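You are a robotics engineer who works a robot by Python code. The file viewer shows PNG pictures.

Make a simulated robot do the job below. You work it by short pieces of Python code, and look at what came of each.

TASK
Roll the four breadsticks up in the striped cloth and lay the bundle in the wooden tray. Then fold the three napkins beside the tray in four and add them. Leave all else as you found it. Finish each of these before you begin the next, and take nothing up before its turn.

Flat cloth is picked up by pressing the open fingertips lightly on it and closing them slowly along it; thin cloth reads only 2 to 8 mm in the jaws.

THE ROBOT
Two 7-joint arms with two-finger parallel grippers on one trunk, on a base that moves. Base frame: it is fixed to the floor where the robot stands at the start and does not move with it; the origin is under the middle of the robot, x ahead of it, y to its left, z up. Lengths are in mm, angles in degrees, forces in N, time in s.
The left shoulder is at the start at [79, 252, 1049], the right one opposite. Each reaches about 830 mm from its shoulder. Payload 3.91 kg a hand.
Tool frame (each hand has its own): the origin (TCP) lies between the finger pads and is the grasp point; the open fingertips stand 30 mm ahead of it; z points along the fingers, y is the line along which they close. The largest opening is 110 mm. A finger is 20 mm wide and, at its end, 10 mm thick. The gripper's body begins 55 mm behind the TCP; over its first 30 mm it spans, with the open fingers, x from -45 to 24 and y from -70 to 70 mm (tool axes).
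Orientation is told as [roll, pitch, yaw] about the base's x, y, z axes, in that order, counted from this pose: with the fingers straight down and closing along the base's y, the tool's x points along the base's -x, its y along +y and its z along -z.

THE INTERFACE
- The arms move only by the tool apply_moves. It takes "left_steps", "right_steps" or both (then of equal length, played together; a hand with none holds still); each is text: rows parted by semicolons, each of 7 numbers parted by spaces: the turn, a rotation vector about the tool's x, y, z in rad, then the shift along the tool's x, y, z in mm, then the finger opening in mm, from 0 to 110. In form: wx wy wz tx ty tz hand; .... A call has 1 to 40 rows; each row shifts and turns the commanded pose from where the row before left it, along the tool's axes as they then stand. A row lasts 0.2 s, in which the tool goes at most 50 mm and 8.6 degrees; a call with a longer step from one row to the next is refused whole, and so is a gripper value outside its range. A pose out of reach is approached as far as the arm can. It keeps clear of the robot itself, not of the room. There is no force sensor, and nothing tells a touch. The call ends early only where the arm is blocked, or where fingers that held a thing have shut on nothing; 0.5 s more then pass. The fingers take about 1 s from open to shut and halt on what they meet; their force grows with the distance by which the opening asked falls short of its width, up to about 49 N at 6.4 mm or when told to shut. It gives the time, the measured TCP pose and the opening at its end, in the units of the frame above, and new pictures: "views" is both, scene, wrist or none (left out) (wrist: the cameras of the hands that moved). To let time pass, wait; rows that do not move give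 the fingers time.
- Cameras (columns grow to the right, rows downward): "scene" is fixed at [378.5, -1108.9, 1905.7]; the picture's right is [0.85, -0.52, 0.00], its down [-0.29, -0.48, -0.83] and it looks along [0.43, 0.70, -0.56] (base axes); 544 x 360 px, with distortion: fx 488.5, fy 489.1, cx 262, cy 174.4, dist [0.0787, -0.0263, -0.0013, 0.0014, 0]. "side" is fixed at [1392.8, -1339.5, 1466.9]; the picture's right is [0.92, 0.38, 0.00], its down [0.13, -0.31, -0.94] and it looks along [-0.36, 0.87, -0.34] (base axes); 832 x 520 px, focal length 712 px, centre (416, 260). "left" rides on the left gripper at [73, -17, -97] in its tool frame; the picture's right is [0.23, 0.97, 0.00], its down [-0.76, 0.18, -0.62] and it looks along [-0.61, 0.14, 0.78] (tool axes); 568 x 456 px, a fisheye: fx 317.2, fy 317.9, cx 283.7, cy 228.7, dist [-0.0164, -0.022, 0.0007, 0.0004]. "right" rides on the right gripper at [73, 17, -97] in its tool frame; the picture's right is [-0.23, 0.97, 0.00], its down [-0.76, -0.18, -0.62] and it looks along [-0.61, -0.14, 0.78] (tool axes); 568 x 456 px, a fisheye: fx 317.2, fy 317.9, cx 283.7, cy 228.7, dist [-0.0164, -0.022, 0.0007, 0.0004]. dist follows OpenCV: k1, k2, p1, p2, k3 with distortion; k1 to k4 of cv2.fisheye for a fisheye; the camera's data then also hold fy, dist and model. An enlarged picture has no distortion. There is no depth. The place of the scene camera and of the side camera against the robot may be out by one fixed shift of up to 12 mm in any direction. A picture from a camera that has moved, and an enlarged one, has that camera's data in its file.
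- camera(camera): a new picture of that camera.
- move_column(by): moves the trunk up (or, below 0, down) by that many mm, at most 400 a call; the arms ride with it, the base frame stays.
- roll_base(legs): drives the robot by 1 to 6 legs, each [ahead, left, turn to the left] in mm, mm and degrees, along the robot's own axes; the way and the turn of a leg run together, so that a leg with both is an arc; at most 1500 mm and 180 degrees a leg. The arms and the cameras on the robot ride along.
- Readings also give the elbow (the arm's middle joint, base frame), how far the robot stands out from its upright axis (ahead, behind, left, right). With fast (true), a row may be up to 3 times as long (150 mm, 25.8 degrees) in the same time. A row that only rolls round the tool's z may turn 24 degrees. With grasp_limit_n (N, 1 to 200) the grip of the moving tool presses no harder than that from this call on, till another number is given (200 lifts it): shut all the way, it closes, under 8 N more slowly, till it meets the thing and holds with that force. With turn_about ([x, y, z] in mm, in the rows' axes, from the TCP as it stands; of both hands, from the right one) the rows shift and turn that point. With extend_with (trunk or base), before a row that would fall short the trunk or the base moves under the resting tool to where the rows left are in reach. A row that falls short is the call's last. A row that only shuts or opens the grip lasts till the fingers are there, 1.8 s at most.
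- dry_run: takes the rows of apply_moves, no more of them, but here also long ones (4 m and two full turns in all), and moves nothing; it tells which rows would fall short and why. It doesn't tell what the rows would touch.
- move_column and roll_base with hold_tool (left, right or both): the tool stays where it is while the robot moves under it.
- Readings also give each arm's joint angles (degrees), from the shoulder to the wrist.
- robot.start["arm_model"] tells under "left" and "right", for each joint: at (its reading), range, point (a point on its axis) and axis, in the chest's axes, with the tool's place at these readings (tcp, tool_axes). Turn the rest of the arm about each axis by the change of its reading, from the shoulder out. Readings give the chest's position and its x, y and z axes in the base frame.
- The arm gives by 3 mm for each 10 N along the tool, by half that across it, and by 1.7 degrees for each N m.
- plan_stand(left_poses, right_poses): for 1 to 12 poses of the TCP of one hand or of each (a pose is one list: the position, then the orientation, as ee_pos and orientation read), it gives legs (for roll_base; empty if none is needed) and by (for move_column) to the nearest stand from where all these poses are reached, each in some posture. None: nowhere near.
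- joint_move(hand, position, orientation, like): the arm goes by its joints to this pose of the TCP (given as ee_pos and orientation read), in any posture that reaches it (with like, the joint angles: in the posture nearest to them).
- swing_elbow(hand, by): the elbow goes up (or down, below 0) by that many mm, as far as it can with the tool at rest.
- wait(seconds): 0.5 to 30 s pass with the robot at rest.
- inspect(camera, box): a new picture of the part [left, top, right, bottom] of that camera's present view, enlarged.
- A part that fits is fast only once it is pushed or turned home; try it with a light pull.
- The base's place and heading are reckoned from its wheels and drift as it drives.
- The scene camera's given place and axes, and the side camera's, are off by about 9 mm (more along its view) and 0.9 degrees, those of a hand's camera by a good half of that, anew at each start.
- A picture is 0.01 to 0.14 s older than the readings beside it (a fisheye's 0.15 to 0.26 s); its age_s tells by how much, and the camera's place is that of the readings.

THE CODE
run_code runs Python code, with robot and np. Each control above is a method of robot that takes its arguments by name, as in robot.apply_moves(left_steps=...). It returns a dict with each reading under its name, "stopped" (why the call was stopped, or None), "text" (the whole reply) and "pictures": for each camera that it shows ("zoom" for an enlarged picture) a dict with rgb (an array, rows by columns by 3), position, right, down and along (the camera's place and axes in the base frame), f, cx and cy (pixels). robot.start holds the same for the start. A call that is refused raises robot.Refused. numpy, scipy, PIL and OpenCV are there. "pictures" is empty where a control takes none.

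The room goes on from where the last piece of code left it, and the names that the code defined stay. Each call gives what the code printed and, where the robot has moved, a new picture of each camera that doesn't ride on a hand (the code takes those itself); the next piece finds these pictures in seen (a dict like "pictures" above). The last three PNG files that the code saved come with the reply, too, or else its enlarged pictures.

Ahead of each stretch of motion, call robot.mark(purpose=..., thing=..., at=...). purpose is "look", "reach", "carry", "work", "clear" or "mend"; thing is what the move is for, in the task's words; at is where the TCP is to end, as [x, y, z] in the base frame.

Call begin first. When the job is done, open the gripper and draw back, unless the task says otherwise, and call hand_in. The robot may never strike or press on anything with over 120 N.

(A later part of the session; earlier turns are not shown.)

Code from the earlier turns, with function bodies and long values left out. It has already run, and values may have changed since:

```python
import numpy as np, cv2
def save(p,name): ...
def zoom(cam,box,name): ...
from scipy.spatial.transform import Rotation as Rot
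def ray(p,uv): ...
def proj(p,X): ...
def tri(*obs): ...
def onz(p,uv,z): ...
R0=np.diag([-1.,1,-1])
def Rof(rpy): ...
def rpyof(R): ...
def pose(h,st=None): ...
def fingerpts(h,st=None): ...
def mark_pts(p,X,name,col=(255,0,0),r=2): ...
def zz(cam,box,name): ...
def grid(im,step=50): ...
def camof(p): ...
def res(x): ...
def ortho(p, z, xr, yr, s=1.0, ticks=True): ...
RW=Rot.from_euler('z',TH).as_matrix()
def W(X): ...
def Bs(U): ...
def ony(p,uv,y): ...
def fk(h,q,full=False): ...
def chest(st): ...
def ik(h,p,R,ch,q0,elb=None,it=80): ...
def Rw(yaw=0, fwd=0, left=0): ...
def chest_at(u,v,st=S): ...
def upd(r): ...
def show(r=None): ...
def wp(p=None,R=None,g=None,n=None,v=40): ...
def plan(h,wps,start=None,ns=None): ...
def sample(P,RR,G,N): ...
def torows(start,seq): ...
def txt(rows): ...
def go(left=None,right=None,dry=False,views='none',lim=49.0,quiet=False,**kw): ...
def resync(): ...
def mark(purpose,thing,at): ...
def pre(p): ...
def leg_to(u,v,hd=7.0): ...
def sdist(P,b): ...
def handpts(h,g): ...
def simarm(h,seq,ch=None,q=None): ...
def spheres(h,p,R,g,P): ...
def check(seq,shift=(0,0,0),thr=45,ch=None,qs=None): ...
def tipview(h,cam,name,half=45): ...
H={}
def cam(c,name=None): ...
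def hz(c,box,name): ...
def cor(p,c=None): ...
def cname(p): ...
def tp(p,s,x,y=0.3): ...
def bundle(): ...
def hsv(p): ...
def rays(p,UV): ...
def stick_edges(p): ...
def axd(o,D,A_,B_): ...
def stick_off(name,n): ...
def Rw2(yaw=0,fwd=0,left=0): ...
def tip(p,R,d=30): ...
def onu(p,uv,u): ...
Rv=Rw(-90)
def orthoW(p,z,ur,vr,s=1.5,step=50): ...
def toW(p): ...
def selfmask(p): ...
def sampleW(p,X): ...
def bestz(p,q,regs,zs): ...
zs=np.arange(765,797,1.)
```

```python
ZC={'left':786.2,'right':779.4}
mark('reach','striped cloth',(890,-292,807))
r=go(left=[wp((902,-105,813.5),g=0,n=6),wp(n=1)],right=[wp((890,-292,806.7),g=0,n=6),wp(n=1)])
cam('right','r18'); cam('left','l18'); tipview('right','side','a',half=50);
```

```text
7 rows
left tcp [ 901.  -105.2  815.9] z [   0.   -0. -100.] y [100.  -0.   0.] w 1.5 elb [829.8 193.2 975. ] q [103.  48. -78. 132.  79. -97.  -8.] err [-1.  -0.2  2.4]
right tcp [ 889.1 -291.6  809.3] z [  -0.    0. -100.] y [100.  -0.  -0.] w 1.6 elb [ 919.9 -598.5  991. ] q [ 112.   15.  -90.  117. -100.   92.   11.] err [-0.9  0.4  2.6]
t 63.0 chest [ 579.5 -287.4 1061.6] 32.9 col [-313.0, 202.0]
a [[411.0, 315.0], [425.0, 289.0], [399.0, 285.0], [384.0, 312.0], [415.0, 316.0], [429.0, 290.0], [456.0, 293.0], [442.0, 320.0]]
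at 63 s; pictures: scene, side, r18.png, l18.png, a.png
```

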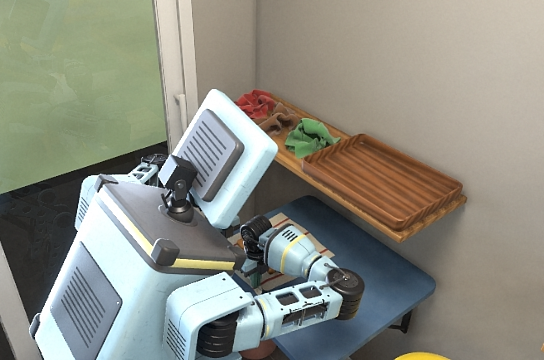

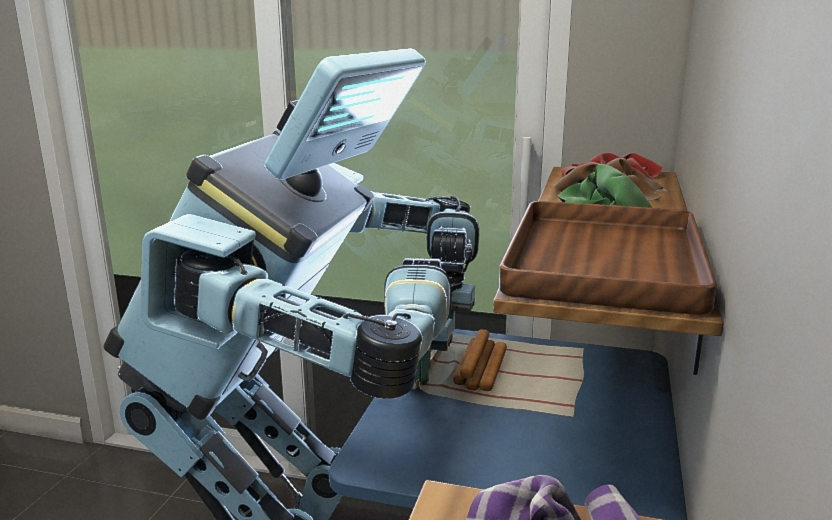

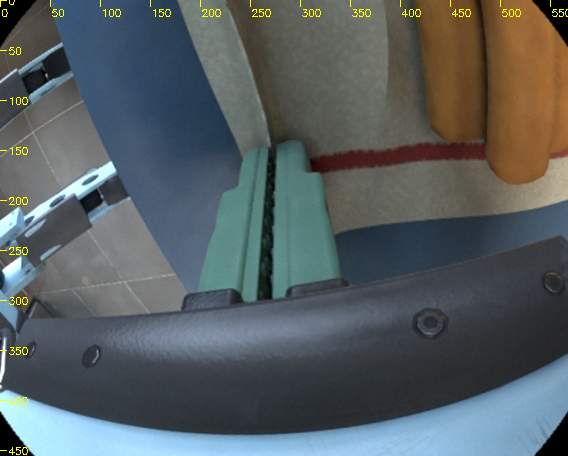

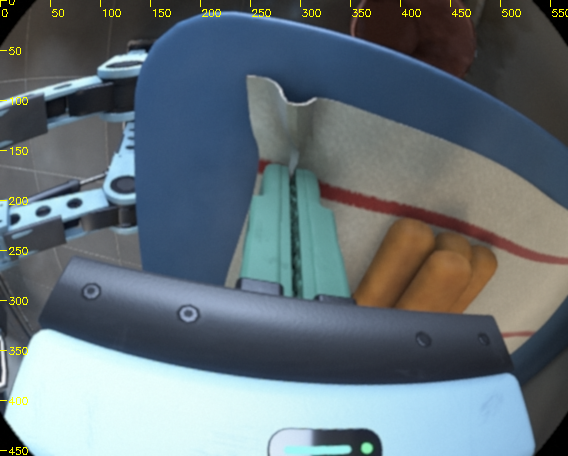

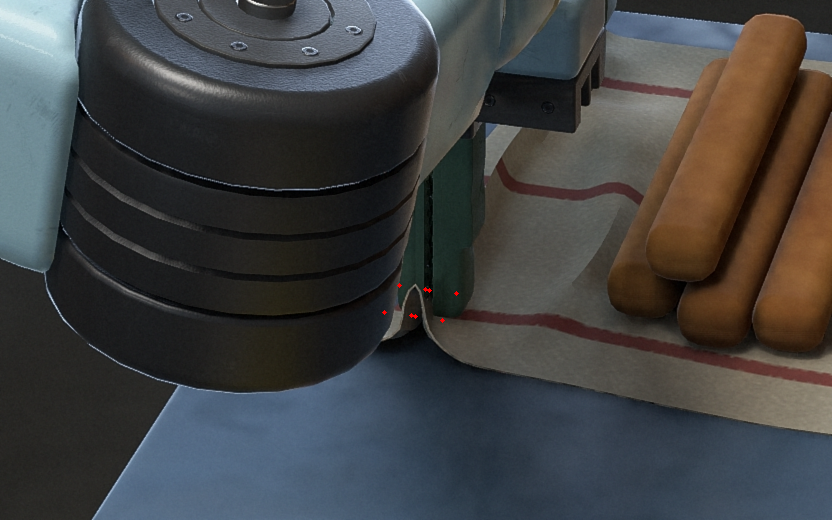

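```python
def arc(h,anchor,v,pts,ns):
    return [wp((anchor+du,v,ZC[h]+dz+30),n=n) for (du,dz),n in zip(pts,ns)]
ns=[2,2,2,2]
Lw=arc('left',960,-105,[(-54,22),(-34,47),(-6,58),(20,54)],ns)
Rr=arc('right',953,-292,[(-58,24),(-36,50),(-6,61),(23,55)],ns)
seq=go(left=Lw,right=Rr,dry=True); check(seq)
mark('work','striped cloth',Rr[-1]['p'])
r=go(left=Lw,right=Rr)
cam('right','r19'); cam('left','l19'); tipview('right','side','a',half=50);
```

```text
dry 8 rows: every row is in reach
left maxerr 0.4 end q [ 111.   43.  -74.  116.   85. -101.  -19.] elb [ 855.  172. 1004.] {'table/finger': (19, 0)}
right maxerr 0.5 end q [118.  15. -84. 101. -94.  95.  -4.] elb [ 924. -595. 1027.] {'table/finger': (13, 0)}
between arms (39, 7, 'body', 'cam')
8 rows
left tcp [ 979.3 -104.7  870.2] z [  -0.   -0. -100.] y [100.  -0.   0.] w 1.5 elb [ 855.3  172.3 1003.9] q [ 111.   44.  -74.  116.   86. -101.  -19.] err [-0.7  0.3  0. ]
right tcp [ 976.3 -291.9  864.1] z [  -0.   -0. -100.] y [100.  -0.  -0.] w 1.6 elb [ 925.5 -594.2 1024.8] q [118.  14. -84. 101. -94.  96.  -4.] err [ 0.3  0.1 -0.3]
t 65.1 chest [ 580.  -287.  1061.4] 32.9 col [-313.0, 202.0]
a [[411.0, 319.0], [423.0, 293.0], [395.0, 290.0], [383.0, 315.0], [416.0, 319.0], [427.0, 294.0], [455.0, 297.0], [444.0, 323.0]]
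at 65 s; pictures: scene, side, r19.png, l19.png, a.png
```

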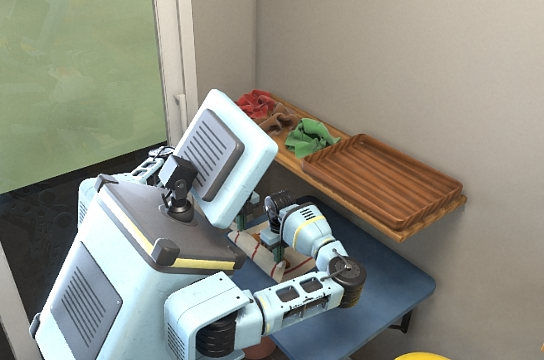

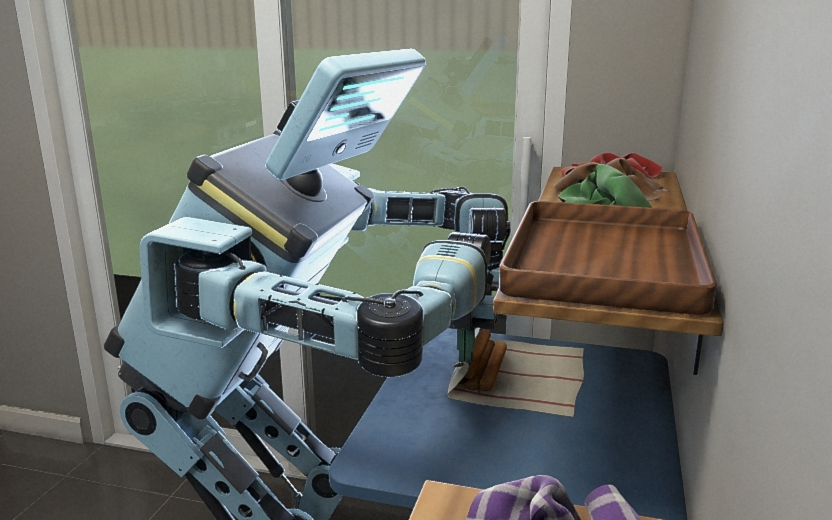

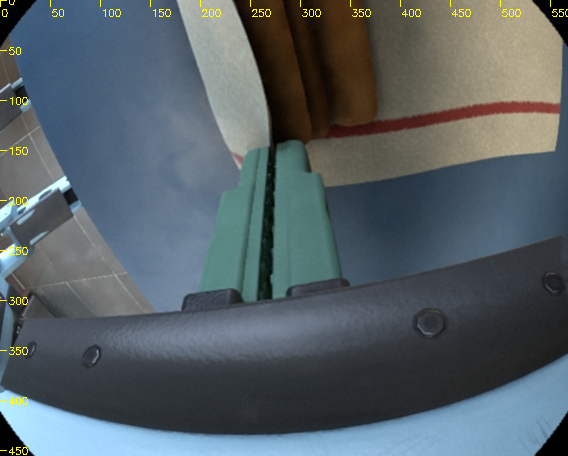

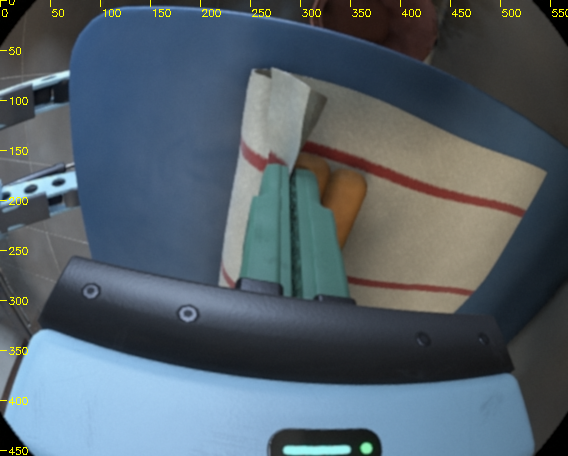

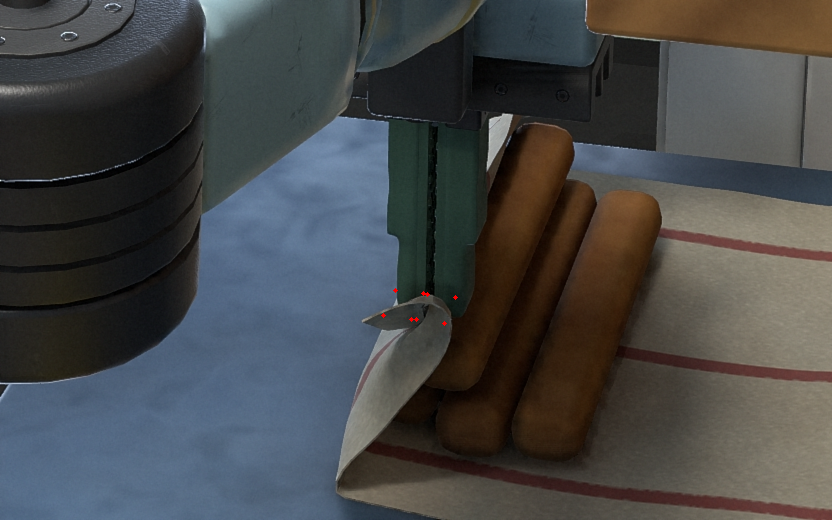

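```python
ns=[2,3]
Lw=arc('left',960,-105,[(26,50),(40,50)],ns); Rr=arc('right',953,-292,[(28,50),(42,50)],ns)
Lw[1]['g']=24;Rr[1]['g']=24
mark('work','striped cloth',Rr[-1]['p'])
r=go(left=Lw,right=Rr)
cam('right','r20'); cam('left','l20'); tipview('right','side','a',half=50);
```

```text
5 rows
left tcp [ 999.8 -104.7  866. ] z [  -0.   -0. -100.] y [100.  -0.  -0.] w 23.8 elb [ 860.4  165.5 1002. ] q [ 111.   42.  -74.  112.   85. -101.  -22.] err [-0.2  0.3 -0.2]
right tcp [ 995.  -291.7  858.9] z [  -0.   -0. -100.] y [100.  -0.  -0.] w 24.4 elb [ 925.8 -591.1 1024. ] q [118.  14. -84.  97. -94.  95.  -7.] err [-0.   0.3 -0.5]
t 66.6 chest [ 580.  -287.1 1061.4] 32.9 col [-313.0, 202.0]
a [[376.0, 312.0], [388.0, 287.0], [360.0, 283.0], [348.0, 309.0], [445.0, 321.0], [456.0, 295.0], [484.0, 299.0], [473.0, 325.0]]
at 67 s; pictures: scene, side, r20.png, l20.png, a.png
```

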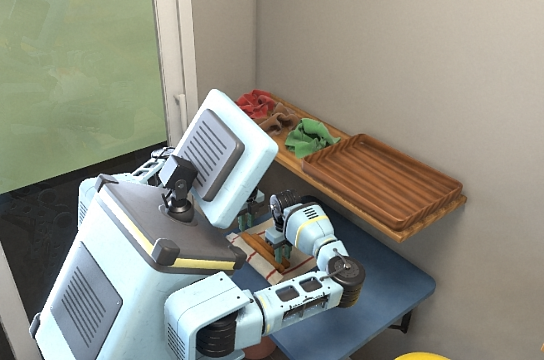

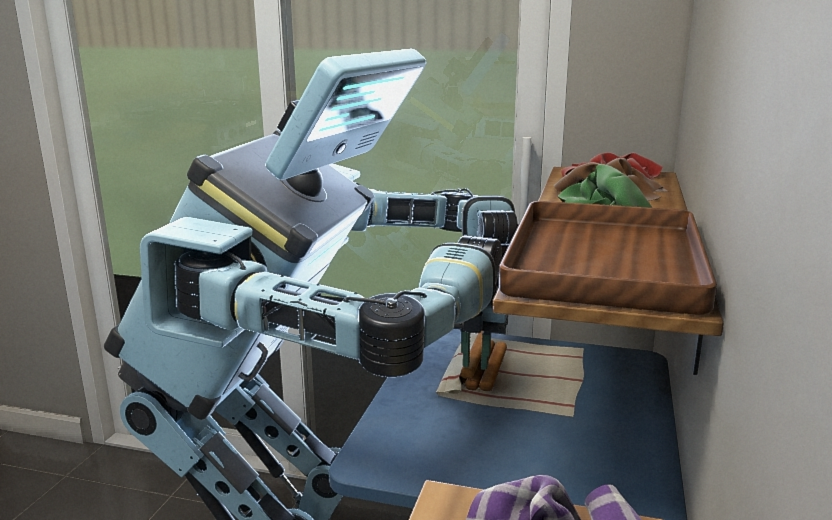

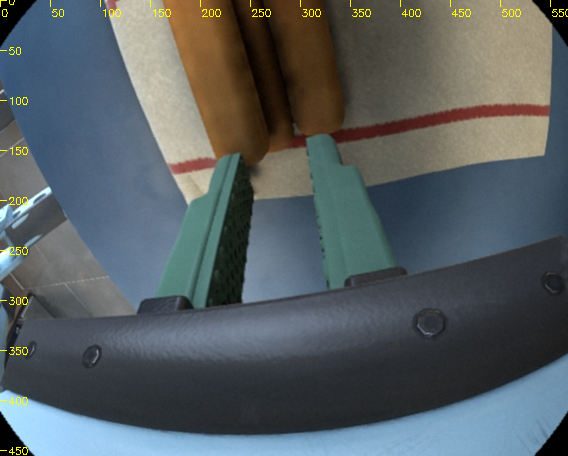

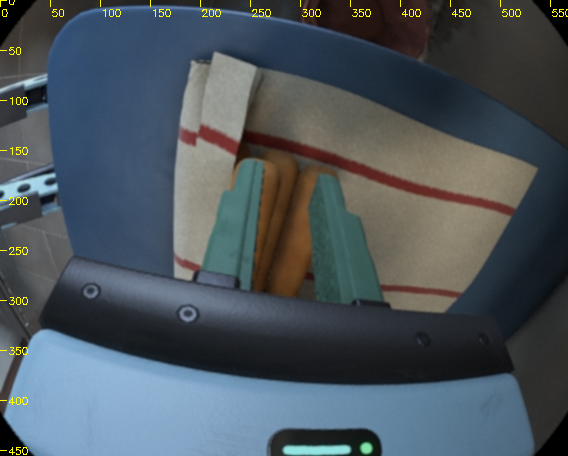

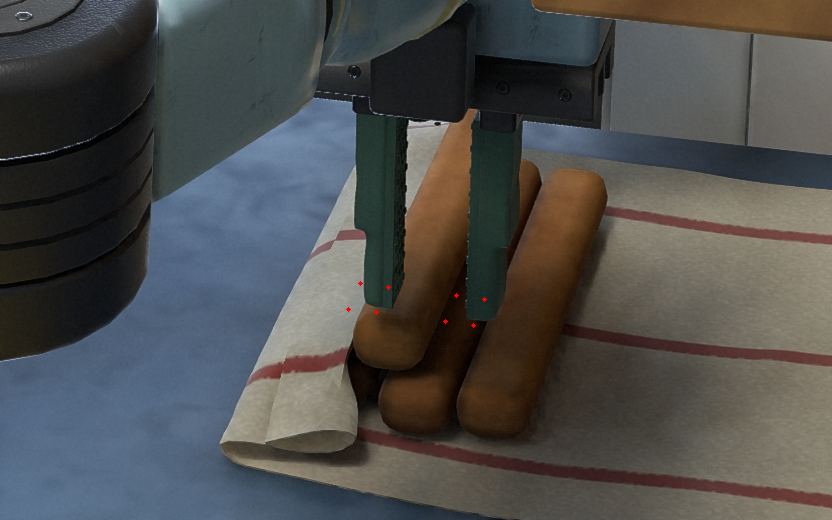

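```python
p=zz('side',[425,350,505,410],'zz1'); save(grid(p['rgb']),'a.png')
save(np.hstack([orthoW(cor(H['l20']),792,(880,1060),(-250,-30),2.5),orthoW(cor(H['r20']),785,(880,1060),(-370,-170),2.5)]),'b.png')
p=hz('left',[150,30,330,200],'tmp'); save(grid(p['rgb']),'c.png')
```

```text
at 67 s; pictures: a.png, b.png, c.png
```

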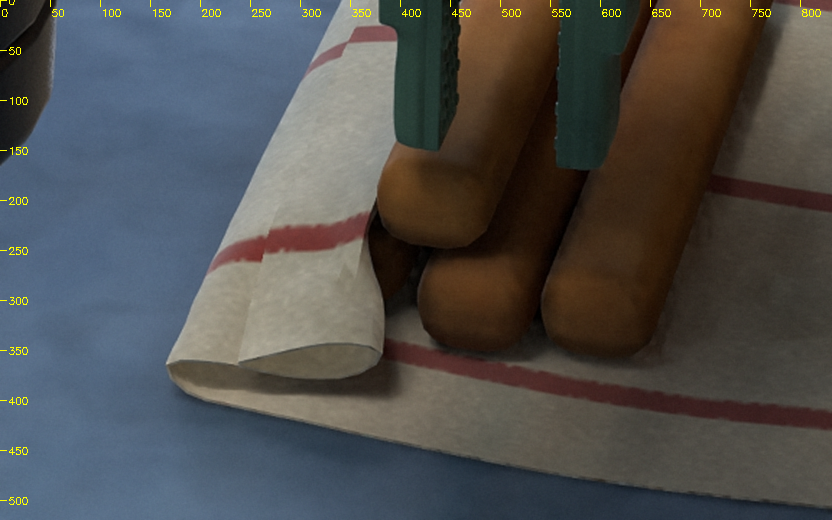

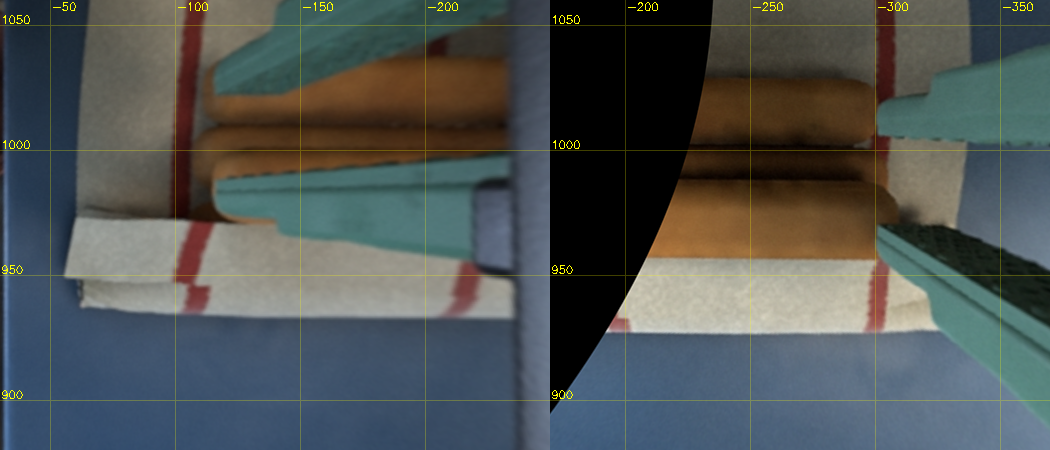

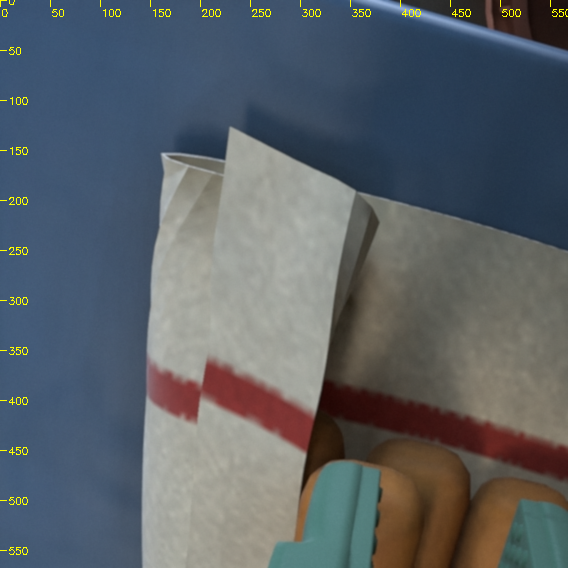

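```python
VL,VR=-80,-322
Lw=[wp((995,-92,874),g=10,n=2),wp((959,VL,858),g=0,n=3),wp((959,VL,ZC['left']+30.6),n=4),wp((938,VL,ZC['left']+30.3),n=4)]
Rr=[wp((990,-310,867),g=10,n=2),wp((952,VR,851),g=0,n=3),wp((952,VR,ZC['right']+30.6),n=4),wp((931,VR,ZC['right']+30.3),n=4)]
seq=go(left=Lw,right=Rr,dry=True); check(seq)
mark('mend','striped cloth',Rr[-1]['p'])
r=go(left=Lw,right=Rr)
cam('right','r21'); cam('left','l21'); p=zz('side',[405,340,515,420],'zz1'); save(grid(p['rgb']),'a.png')
```

```text
dry 13 rows: every row is in reach
left maxerr 0.4 end q [104.  51. -76. 126.  79. -96. -17.] elb [820. 204. 981.] {'shelf/wrist': (35, 0), 'table/finger': (9, 12)}
right maxerr 0.5 end q [ 112.   21.  -88.  113. -100.   92.    2.] elb [ 913. -630.  992.] {'shelf/wrist': (43, 0), 'table/finger': (3, 12)}
between arms (57, 0, 'body', 'cam')
13 rows
left tcp [938.4 -80.2 817.8] z [   1.   -0. -100.] y [100.  -0.   1.] w 0.0 elb [820.  204.6 982. ] q [104.  51. -76. 126.  79. -96. -17.] err [ 0.4 -0.2  1.3]
right tcp [ 931.  -322.5  810.4] z [   0.   -0. -100.] y [100.  -0.   0.] w 0.0 elb [ 912.8 -630.9  994.9] q [ 113.   21.  -88.  114. -100.   92.    2.] err [ 0.  -0.5  0.7]
t 69.6 chest [ 579.9 -287.2 1061.4] 32.9 col [-313.0, 202.0]
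at 70 s; pictures: scene, side, r21.png, l21.png, a.png
```

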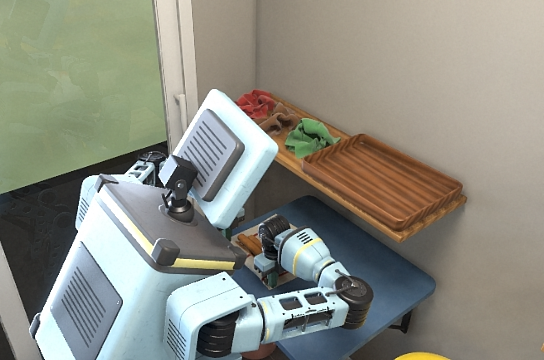

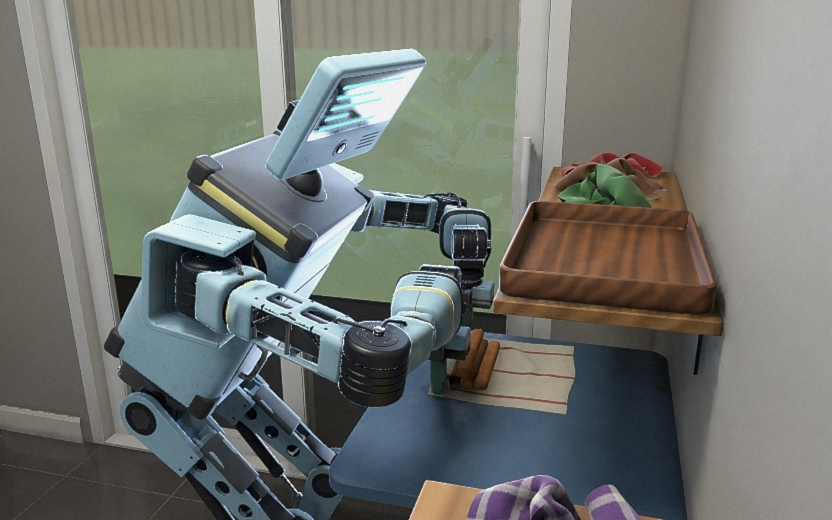

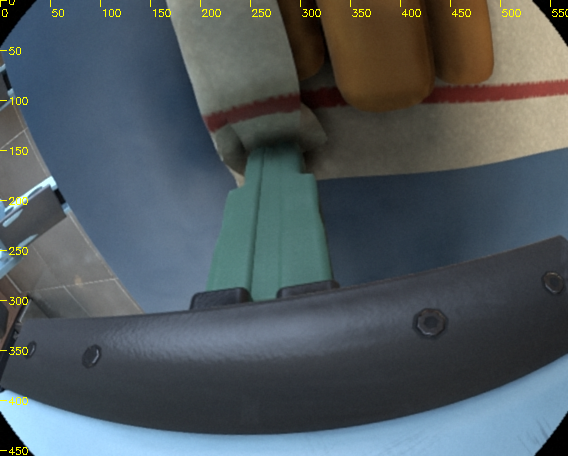

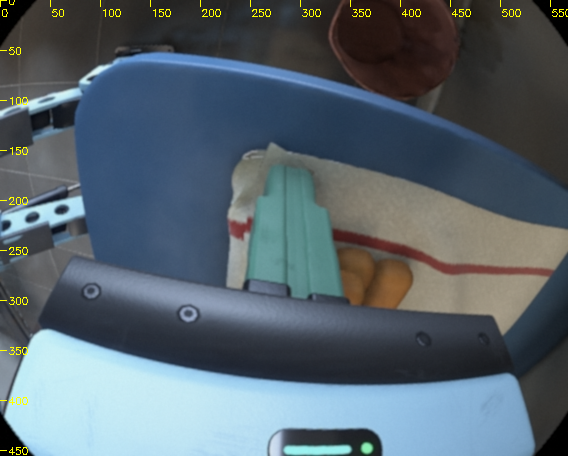

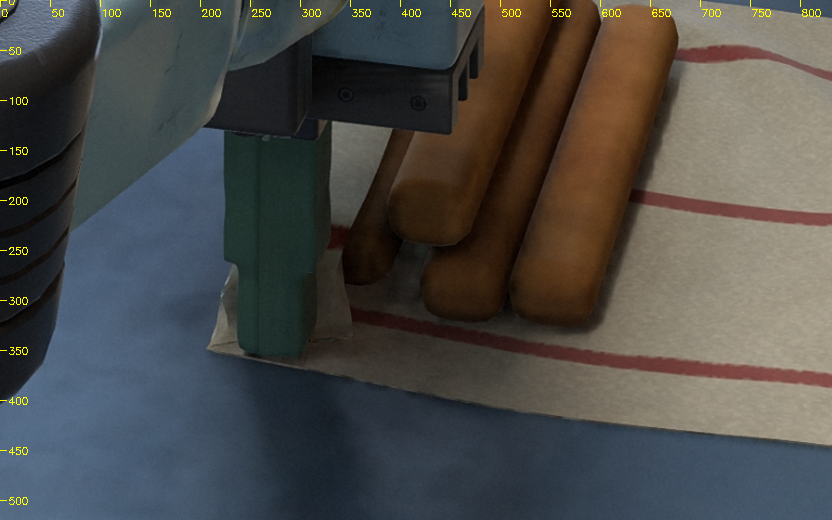

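```python
Lw=[wp((939,VL,848),n=3),wp((972,VL+2,848),n=2)]
Rr=[wp((932,VR,841),n=3),wp((965,VR-2,841),n=2)]
mark('mend','striped cloth',Rr[-1]['p'])
r=go(left=Lw,right=Rr)
cam('right','r22'); cam('left','l22'); p=zz('side',[405,340,515,420],'zz1'); save(grid(p['rgb']),'a.png')
```

```text
5 rows
left tcp [971.6 -77.5 848.3] z [   0.   -0. -100.] y [100.  -0.  -0.] w 0.0 elb [832.8 194.8 994. ] q [107.  49. -74. 119.  83. -99. -21.] err [-0.4  0.5  0.3]
right tcp [ 964.5 -323.8  840.9] z [  -0.    0. -100.] y [100.  -0.  -0.] w 0.0 elb [ 916.1 -628.3 1012.1] q [116.  20. -85. 108. -96.  94.  -3.] err [-0.5  0.2 -0.1]
t 71.2 chest [ 580.  -287.1 1061.4] 32.9 col [-313.0, 202.0]
at 71 s; pictures: scene, side, r22.png, l22.png, a.png
```

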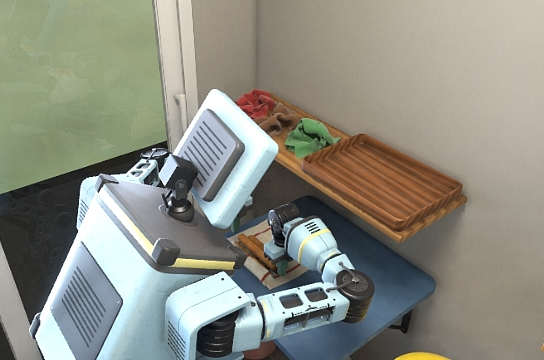

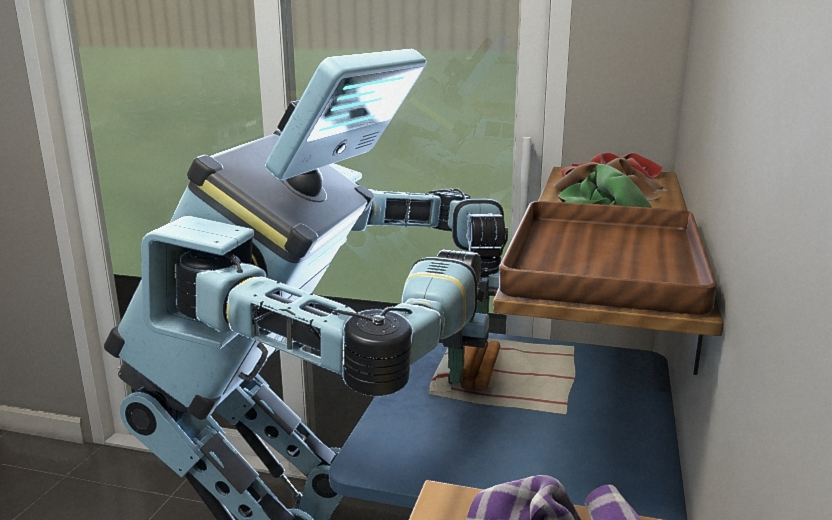

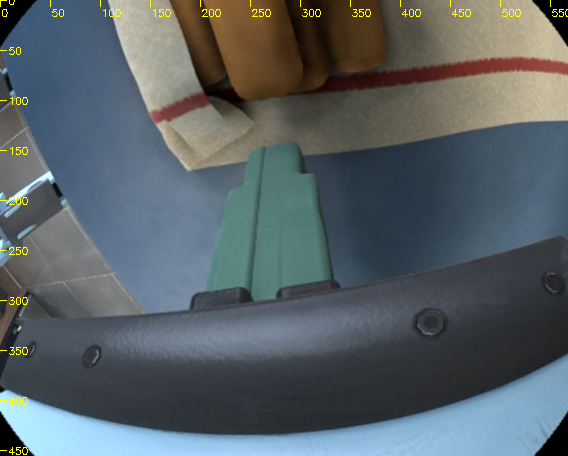

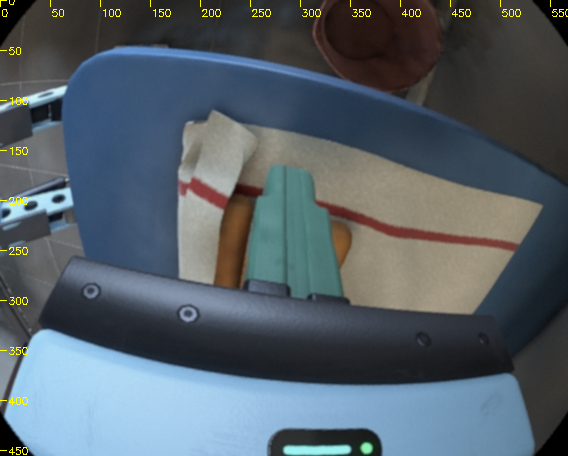

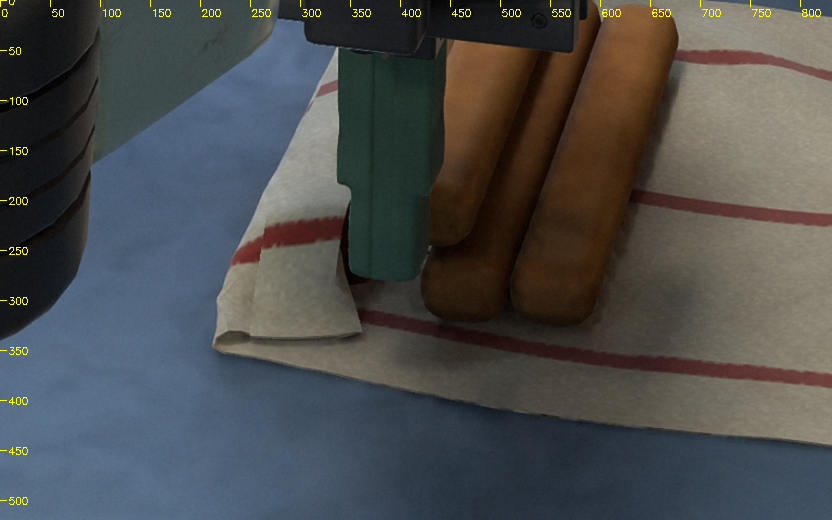

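```python
print([W(onz(cor(H['r22']),uv,z)) for uv,z in(((254,124),788),((188,171),781),((165,125),785),((250,100),815),((205,85),790))])
print([W(onz(cor(H['l22']),uv,z)) for uv,z in(((256,136),794),((213,111),794),((184,124),790),((238,198),800))])
Lw=[wp((976,VL,ZC['left']+32.3),n=3),wp((905,VL+1,ZC['left']+32.3),n=7)]
Rr=[wp((968,VR,ZC['right']+32.3),n=3),wp((897,VR,ZC['right']+32.3),n=7)]
mark('mend','striped cloth',Rr[-1]['p'])
r=go(left=Lw,right=Rr)
cam('right','r23'); cam('left','l23'); p=zz('side',[380,335,510,420],'zz1'); save(grid(p['rgb']),'a.png')
```

```text
[array([ 955.5, -312.2,  788. ]), array([ 914. , -329.7,  781. ]), array([ 914. , -301.3,  785. ]), array([ 961.3, -294.3,  815. ]), array([ 940.6, -288.3,  790. ])]
[array([952.9, -65. , 794. ]), array([929.2, -55.7, 794. ]), array([913.7, -66.8, 790. ]), array([ 949.7, -100.5,  800. ])]
10 rows
left tcp [904.5 -78.1 818.4] z [   1.    0. -100.] y [100.   0.   1.] w 0.0 elb [808.1 215.  982. ] q [103.  54. -76. 133.  79. -96. -12.] err [-0.5  0.9 -0.1]
right tcp [ 896.5 -321.8  812. ] z [   0.    0. -100.] y [100.  -0.   0.] w 0.0 elb [ 913.  -630.2  993.1] q [ 113.   21.  -89.  120. -100.   93.    9.] err [-0.5  0.2  0.3]
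t 73.7 chest [ 580.1 -287.1 1061.1] 33.0 col [-313.0, 202.0]
at 74 s; pictures: scene, side, r23.png, l23.png, a.png
```

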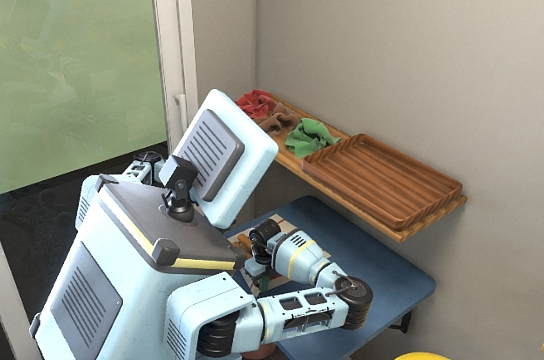

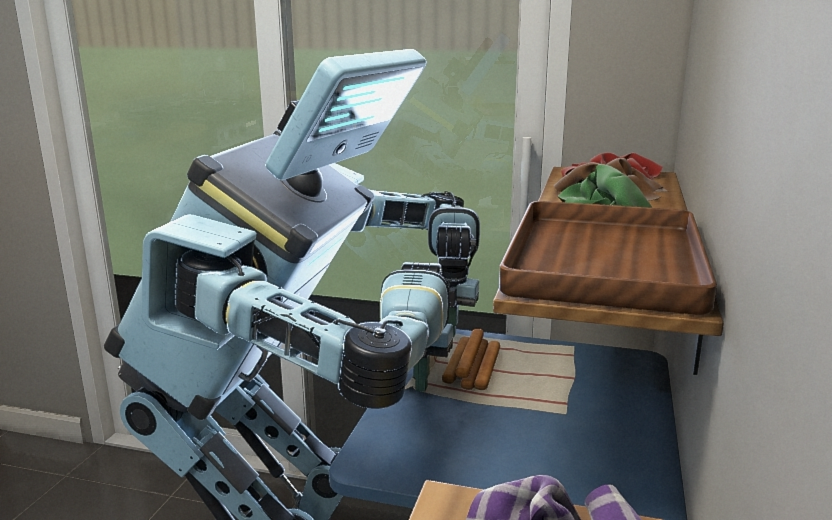

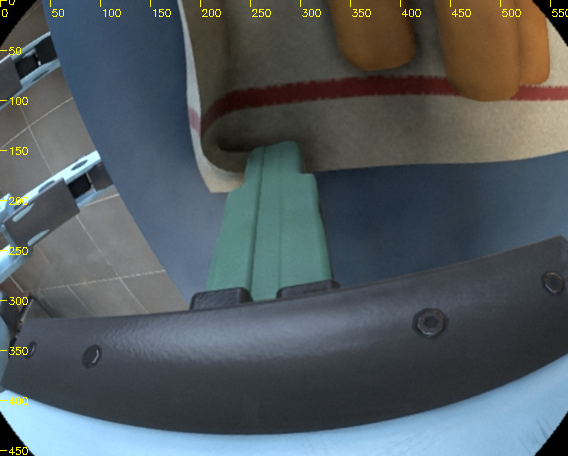

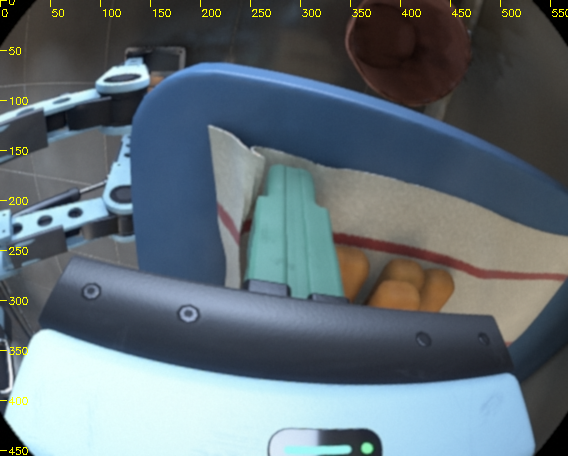

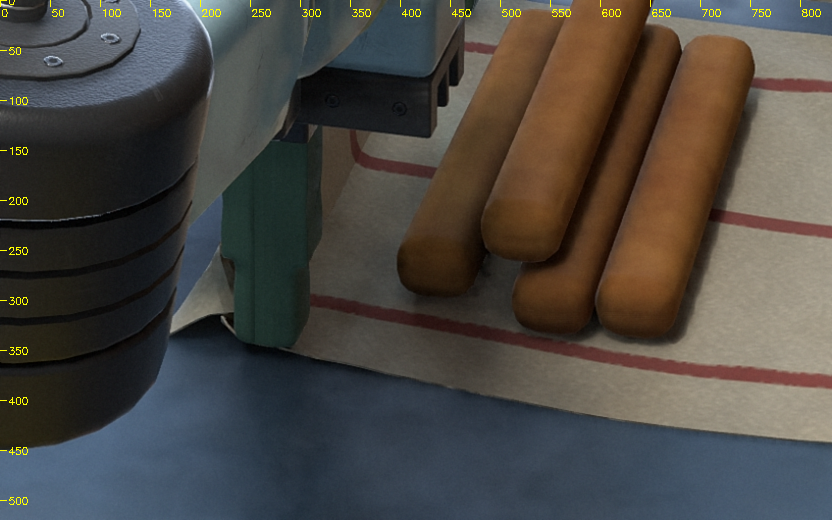

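```python
Lw=[wp((862,VL,ZC['left']+31.8),n=5)]
Rr=[wp((853,VR+2,ZC['right']+31.6),n=5)]
seq=go(left=Lw,right=Rr,dry=True); check(seq)
mark('mend','striped cloth',Rr[-1]['p'])
r=go(left=Lw,right=Rr)
cam('right','r24'); cam('left','l24')
save(np.hstack([orthoW(cor(H['l24']),786,(800,1060),(-250,-30),2.2),orthoW(cor(H['r24']),779,(800,1060),(-370,-170),2.2)]),'b.png')
```

```text
dry 5 rows: every row is in reach
left maxerr 0.1 end q [102.  55. -77. 141.  79. -96.  -6.] elb [800. 221. 980.] {'table/finger': (11, 4)}
right maxerr 0.1 end q [ 112.   19.  -90.  127. -101.   94.   17.] elb [ 914. -622.  987.] {'table/finger': (4, 4)}
between arms (93, 4, 'body', 'cam')
5 rows
left tcp [861.2 -78.9 818.2] z [   1.   -0. -100.] y [100.   0.   1.] w 0.0 elb [798.  222.4 978.8] q [101.  56. -77. 141.  79. -96.  -6.] err [-0.8  1.1  0.2]
right tcp [ 853.1 -320.   811.1] z [   0.    0. -100.] y [100.  -0.   0.] w 0.0 elb [ 914.1 -623.   986.1] q [ 112.   20.  -89.  127. -101.   94.   17.] err [ 0.1 -0.   0.1]
t 75.3 chest [ 580.1 -287.1 1061.1] 33.0 col [-313.0, 202.0]
at 75 s; pictures: scene, side, r24.png, l24.png, b.png
```

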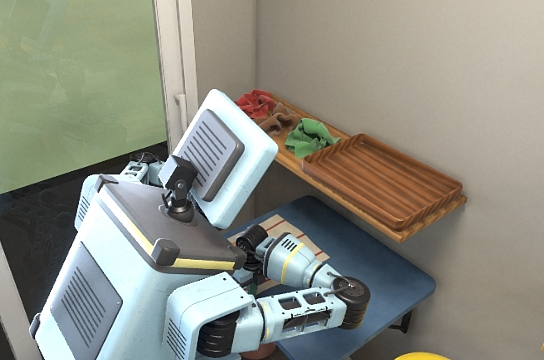

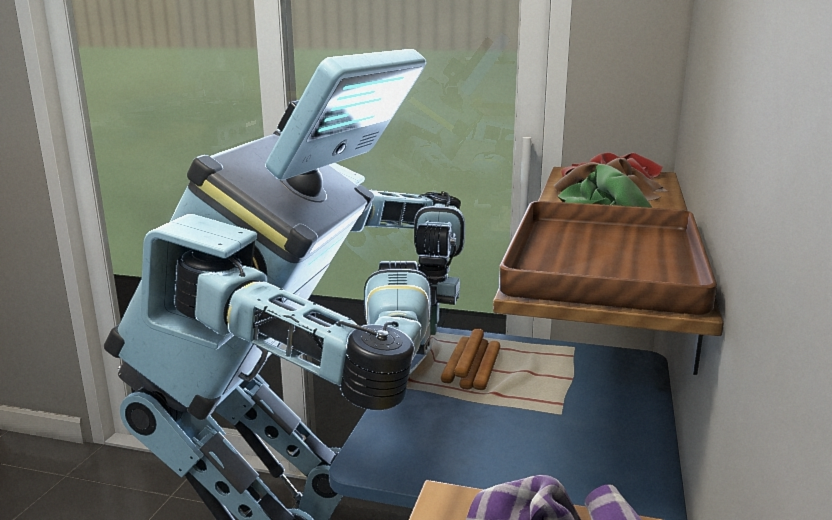

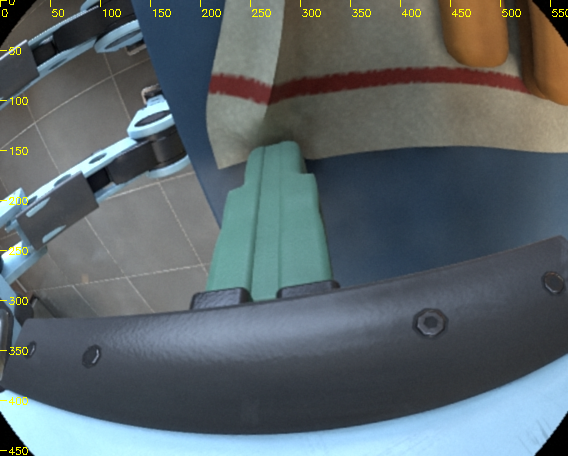

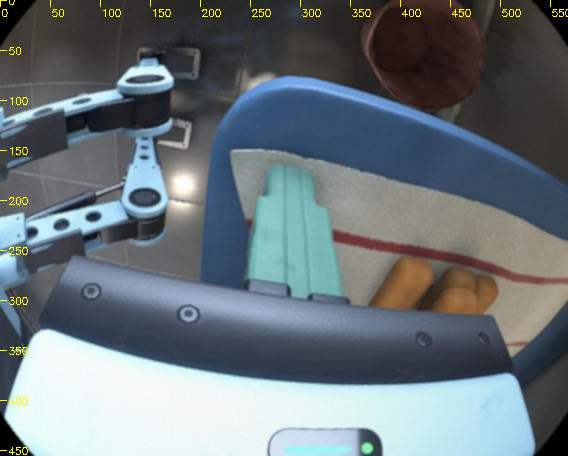

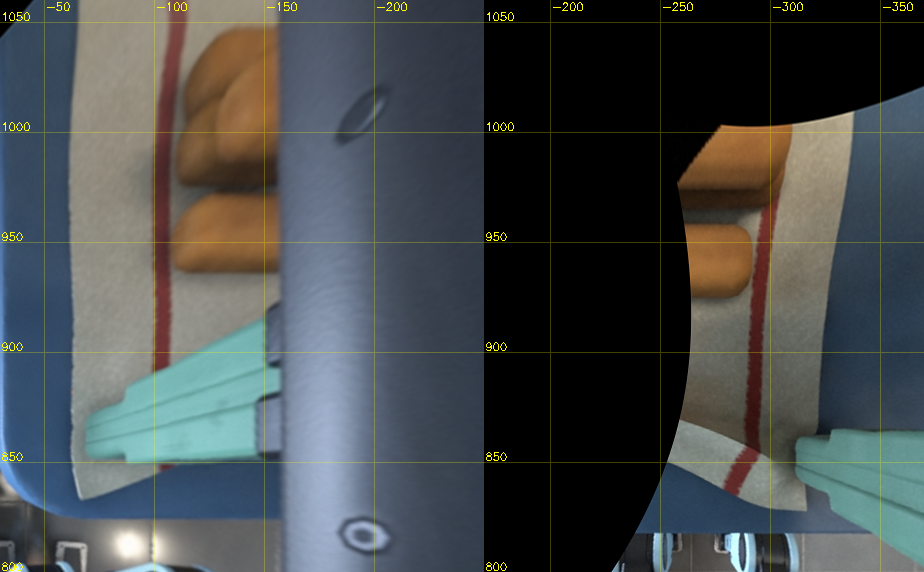

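```python
RL_=Rw2(15,-4); RR_=Rw(0)
Lw=[wp((860,-80,838),Rw(-75),8,n=2),wp(tip((847,-85,806),RL_),RL_,22),wp(tip((847,-85,784.5),RL_),n=3)]
Rr=[wp((851,-317,832),Rw(-76),8,n=2),wp((835,-297,829),RR_,22),wp((835,-297,807),n=3)]
seq=go(left=Lw,right=Rr,dry=True); check(seq)
mark('mend','striped cloth',Rr[-1]['p'])
r=go(left=Lw[:2],right=Rr[:2])
cam('right','r25'); cam('left','l25')
save(np.hstack([orthoW(cor(H['l25']),786,(790,1050),(-250,-10),2.2),orthoW(cor(H['r25']),779,(790,1050),(-390,-150),2.2)]),'b.png')
```

```text
dry 18 rows: every row is in reach
left maxerr 0.4 end q [ 98.  54. -74. 141.  82. -99. 100.] elb [802. 215. 965.] {'table/finger': (6, 17)}
right maxerr 0.3 end q [ 115.   14.  -94.  126. -100.   90.  -68.] elb [ 923. -593. 1001.] {'table/finger': (0, 17)}
between arms (68, 5, 'body', 'cam')
15 rows
left tcp [848.5 -84.6 836.1] z [  -7.    0. -100.] y [-26.  97.   2.] w 20.8 elb [807.4 215.1 977. ] q [ 101.   54.  -72.  141.   86. -100.  101.] err [-0.6  0.4  0.2]
right tcp [ 834.8 -297.3  829.2] z [   0.    0. -100.] y [ -1. 100.   0.] w 20.4 elb [ 923.5 -593.9 1013. ] q [116.  14. -91. 127. -97.  92. -68.] err [-0.2 -0.3  0.2]
t 78.9 chest [ 580.  -287.  1061.3] 32.9 col [-313.0, 202.0]
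at 79 s; pictures: scene, side, r25.png, l25.png, b.png
```

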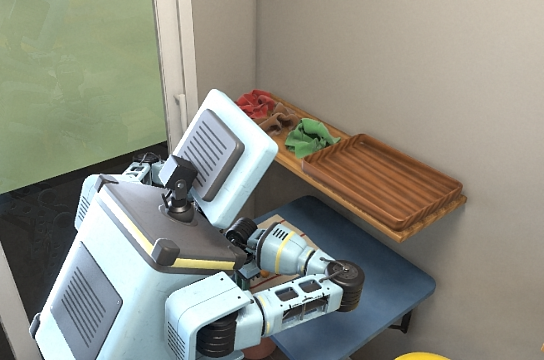

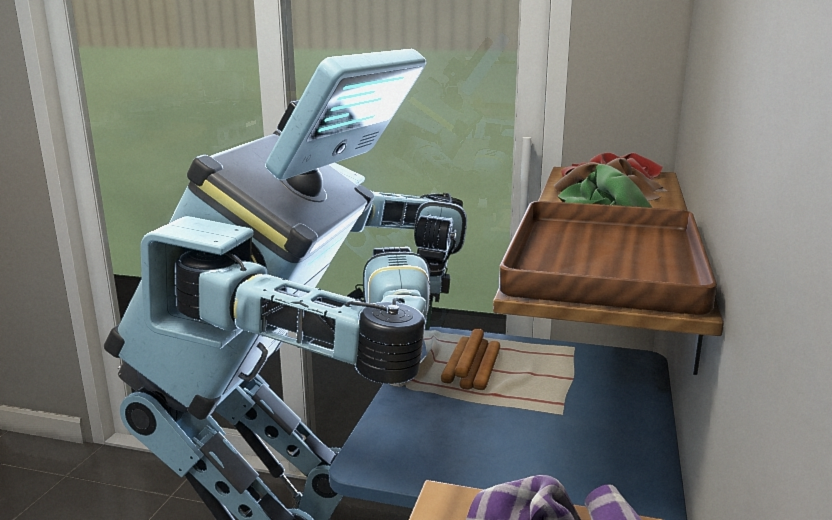

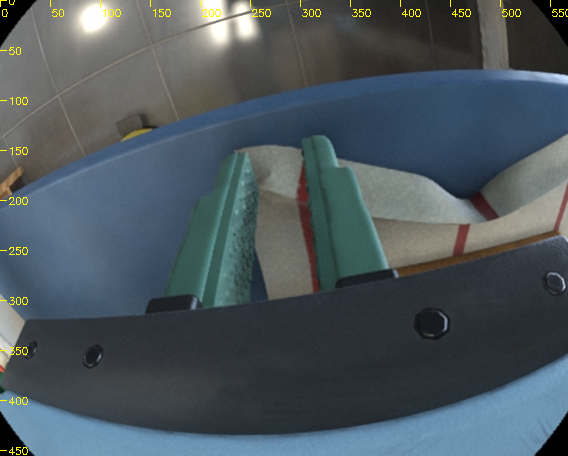

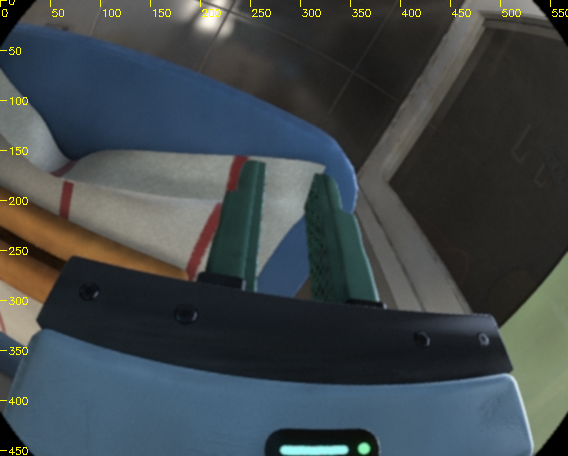

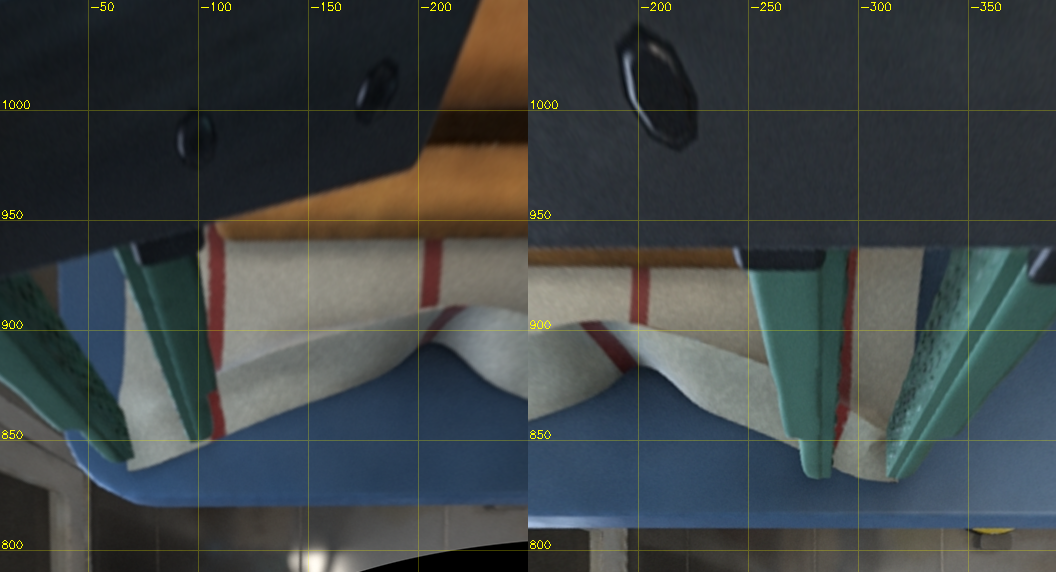

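```python
RL_=Rw2(18,-3); RR_=Rw(-17)
Lw=[wp(tip((849,-86,790),RL_),RL_,24,n=3),wp(tip((849,-86,784),RL_),n=1),wp(n=1),wp(g=0,n=5),wp(n=1)]
Rr=[wp((842,-299,813),RR_,24,n=3),wp((842,-299,807),n=1),wp(n=1),wp(g=0,n=5),wp(n=1)]
r=go(left=Lw,right=Rr)
cam('right','r26'); cam('left','l26');
```

```text
11 rows
left tcp [850.4 -86.3 815.6] z [  -5.   -1. -100.] y [-31.  95.   1.] w 0.0 elb [801.4 215.8 966. ] q [ 98.  54. -74. 141.  81. -98. 103.] err [-0.1 -0.3  1.6]
right tcp [ 841.6 -298.6  809.4] z [   0.    0. -100.] y [30. 96.  0.] w 1.6 elb [ 921.  -596.7  997.1] q [ 114.   15.  -92.  126. -100.   92.  -52.] err [-0.4  0.4  2.4]
t 83.0 chest [ 579.7 -287.3 1061.3] 32.9 col [-313.0, 202.0]
at 83 s; pictures: scene, side, r26.png, l26.png
```

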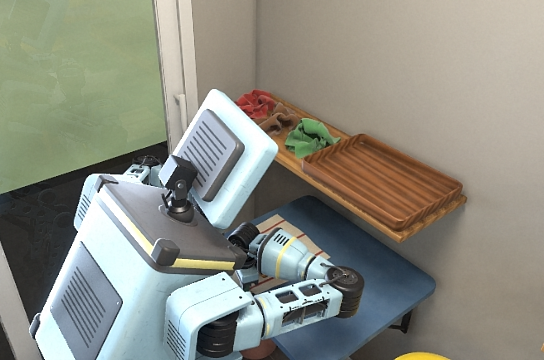

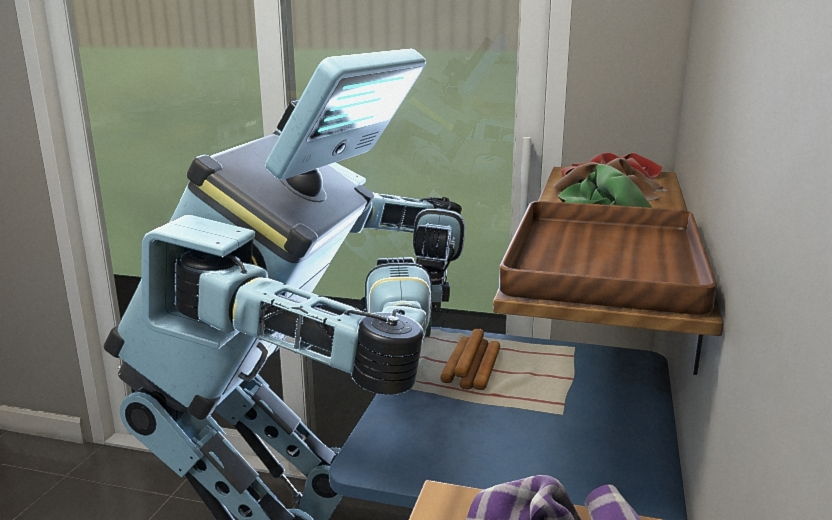

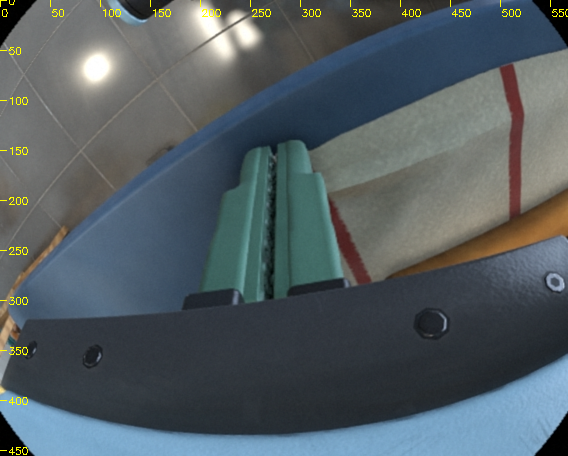

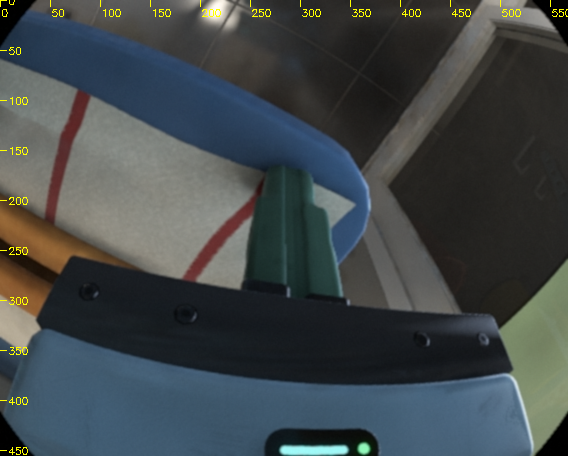

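```python
def Rl(yaw,lean=0,roll=0):
    # yaw about the vertical, then lean about the closing axis (fingers toward the side away from the camera), then roll in the closing plane
    return RW@Rot.from_euler('z',yaw,degrees=True).as_matrix()@Rot.from_euler('y',-lean,degrees=True).as_matrix()@Rot.from_euler('x',roll,degrees=True).as_matrix()@R0
print([W(onz(cor(H['l26']),uv,786)) for uv in((355,204),(265,168),(170,125),(83,90),(335,228))])
save(np.hstack([orthoW(cor(H['l26']),786,(790,1050),(-250,-10),2.2),orthoW(cor(H['r26']),779,(790,1050),(-390,-150),2.2)]),'b.png')
```

```text
[array([840.6, -53.9, 786. ]), array([ 846.4, -100.7,  786. ]), array([ 848.2, -147.7,  786. ]), array([ 850.3, -196.6,  786. ]), array([857.4, -54. , 786. ])]
at 83 s; pictures: b.png
```

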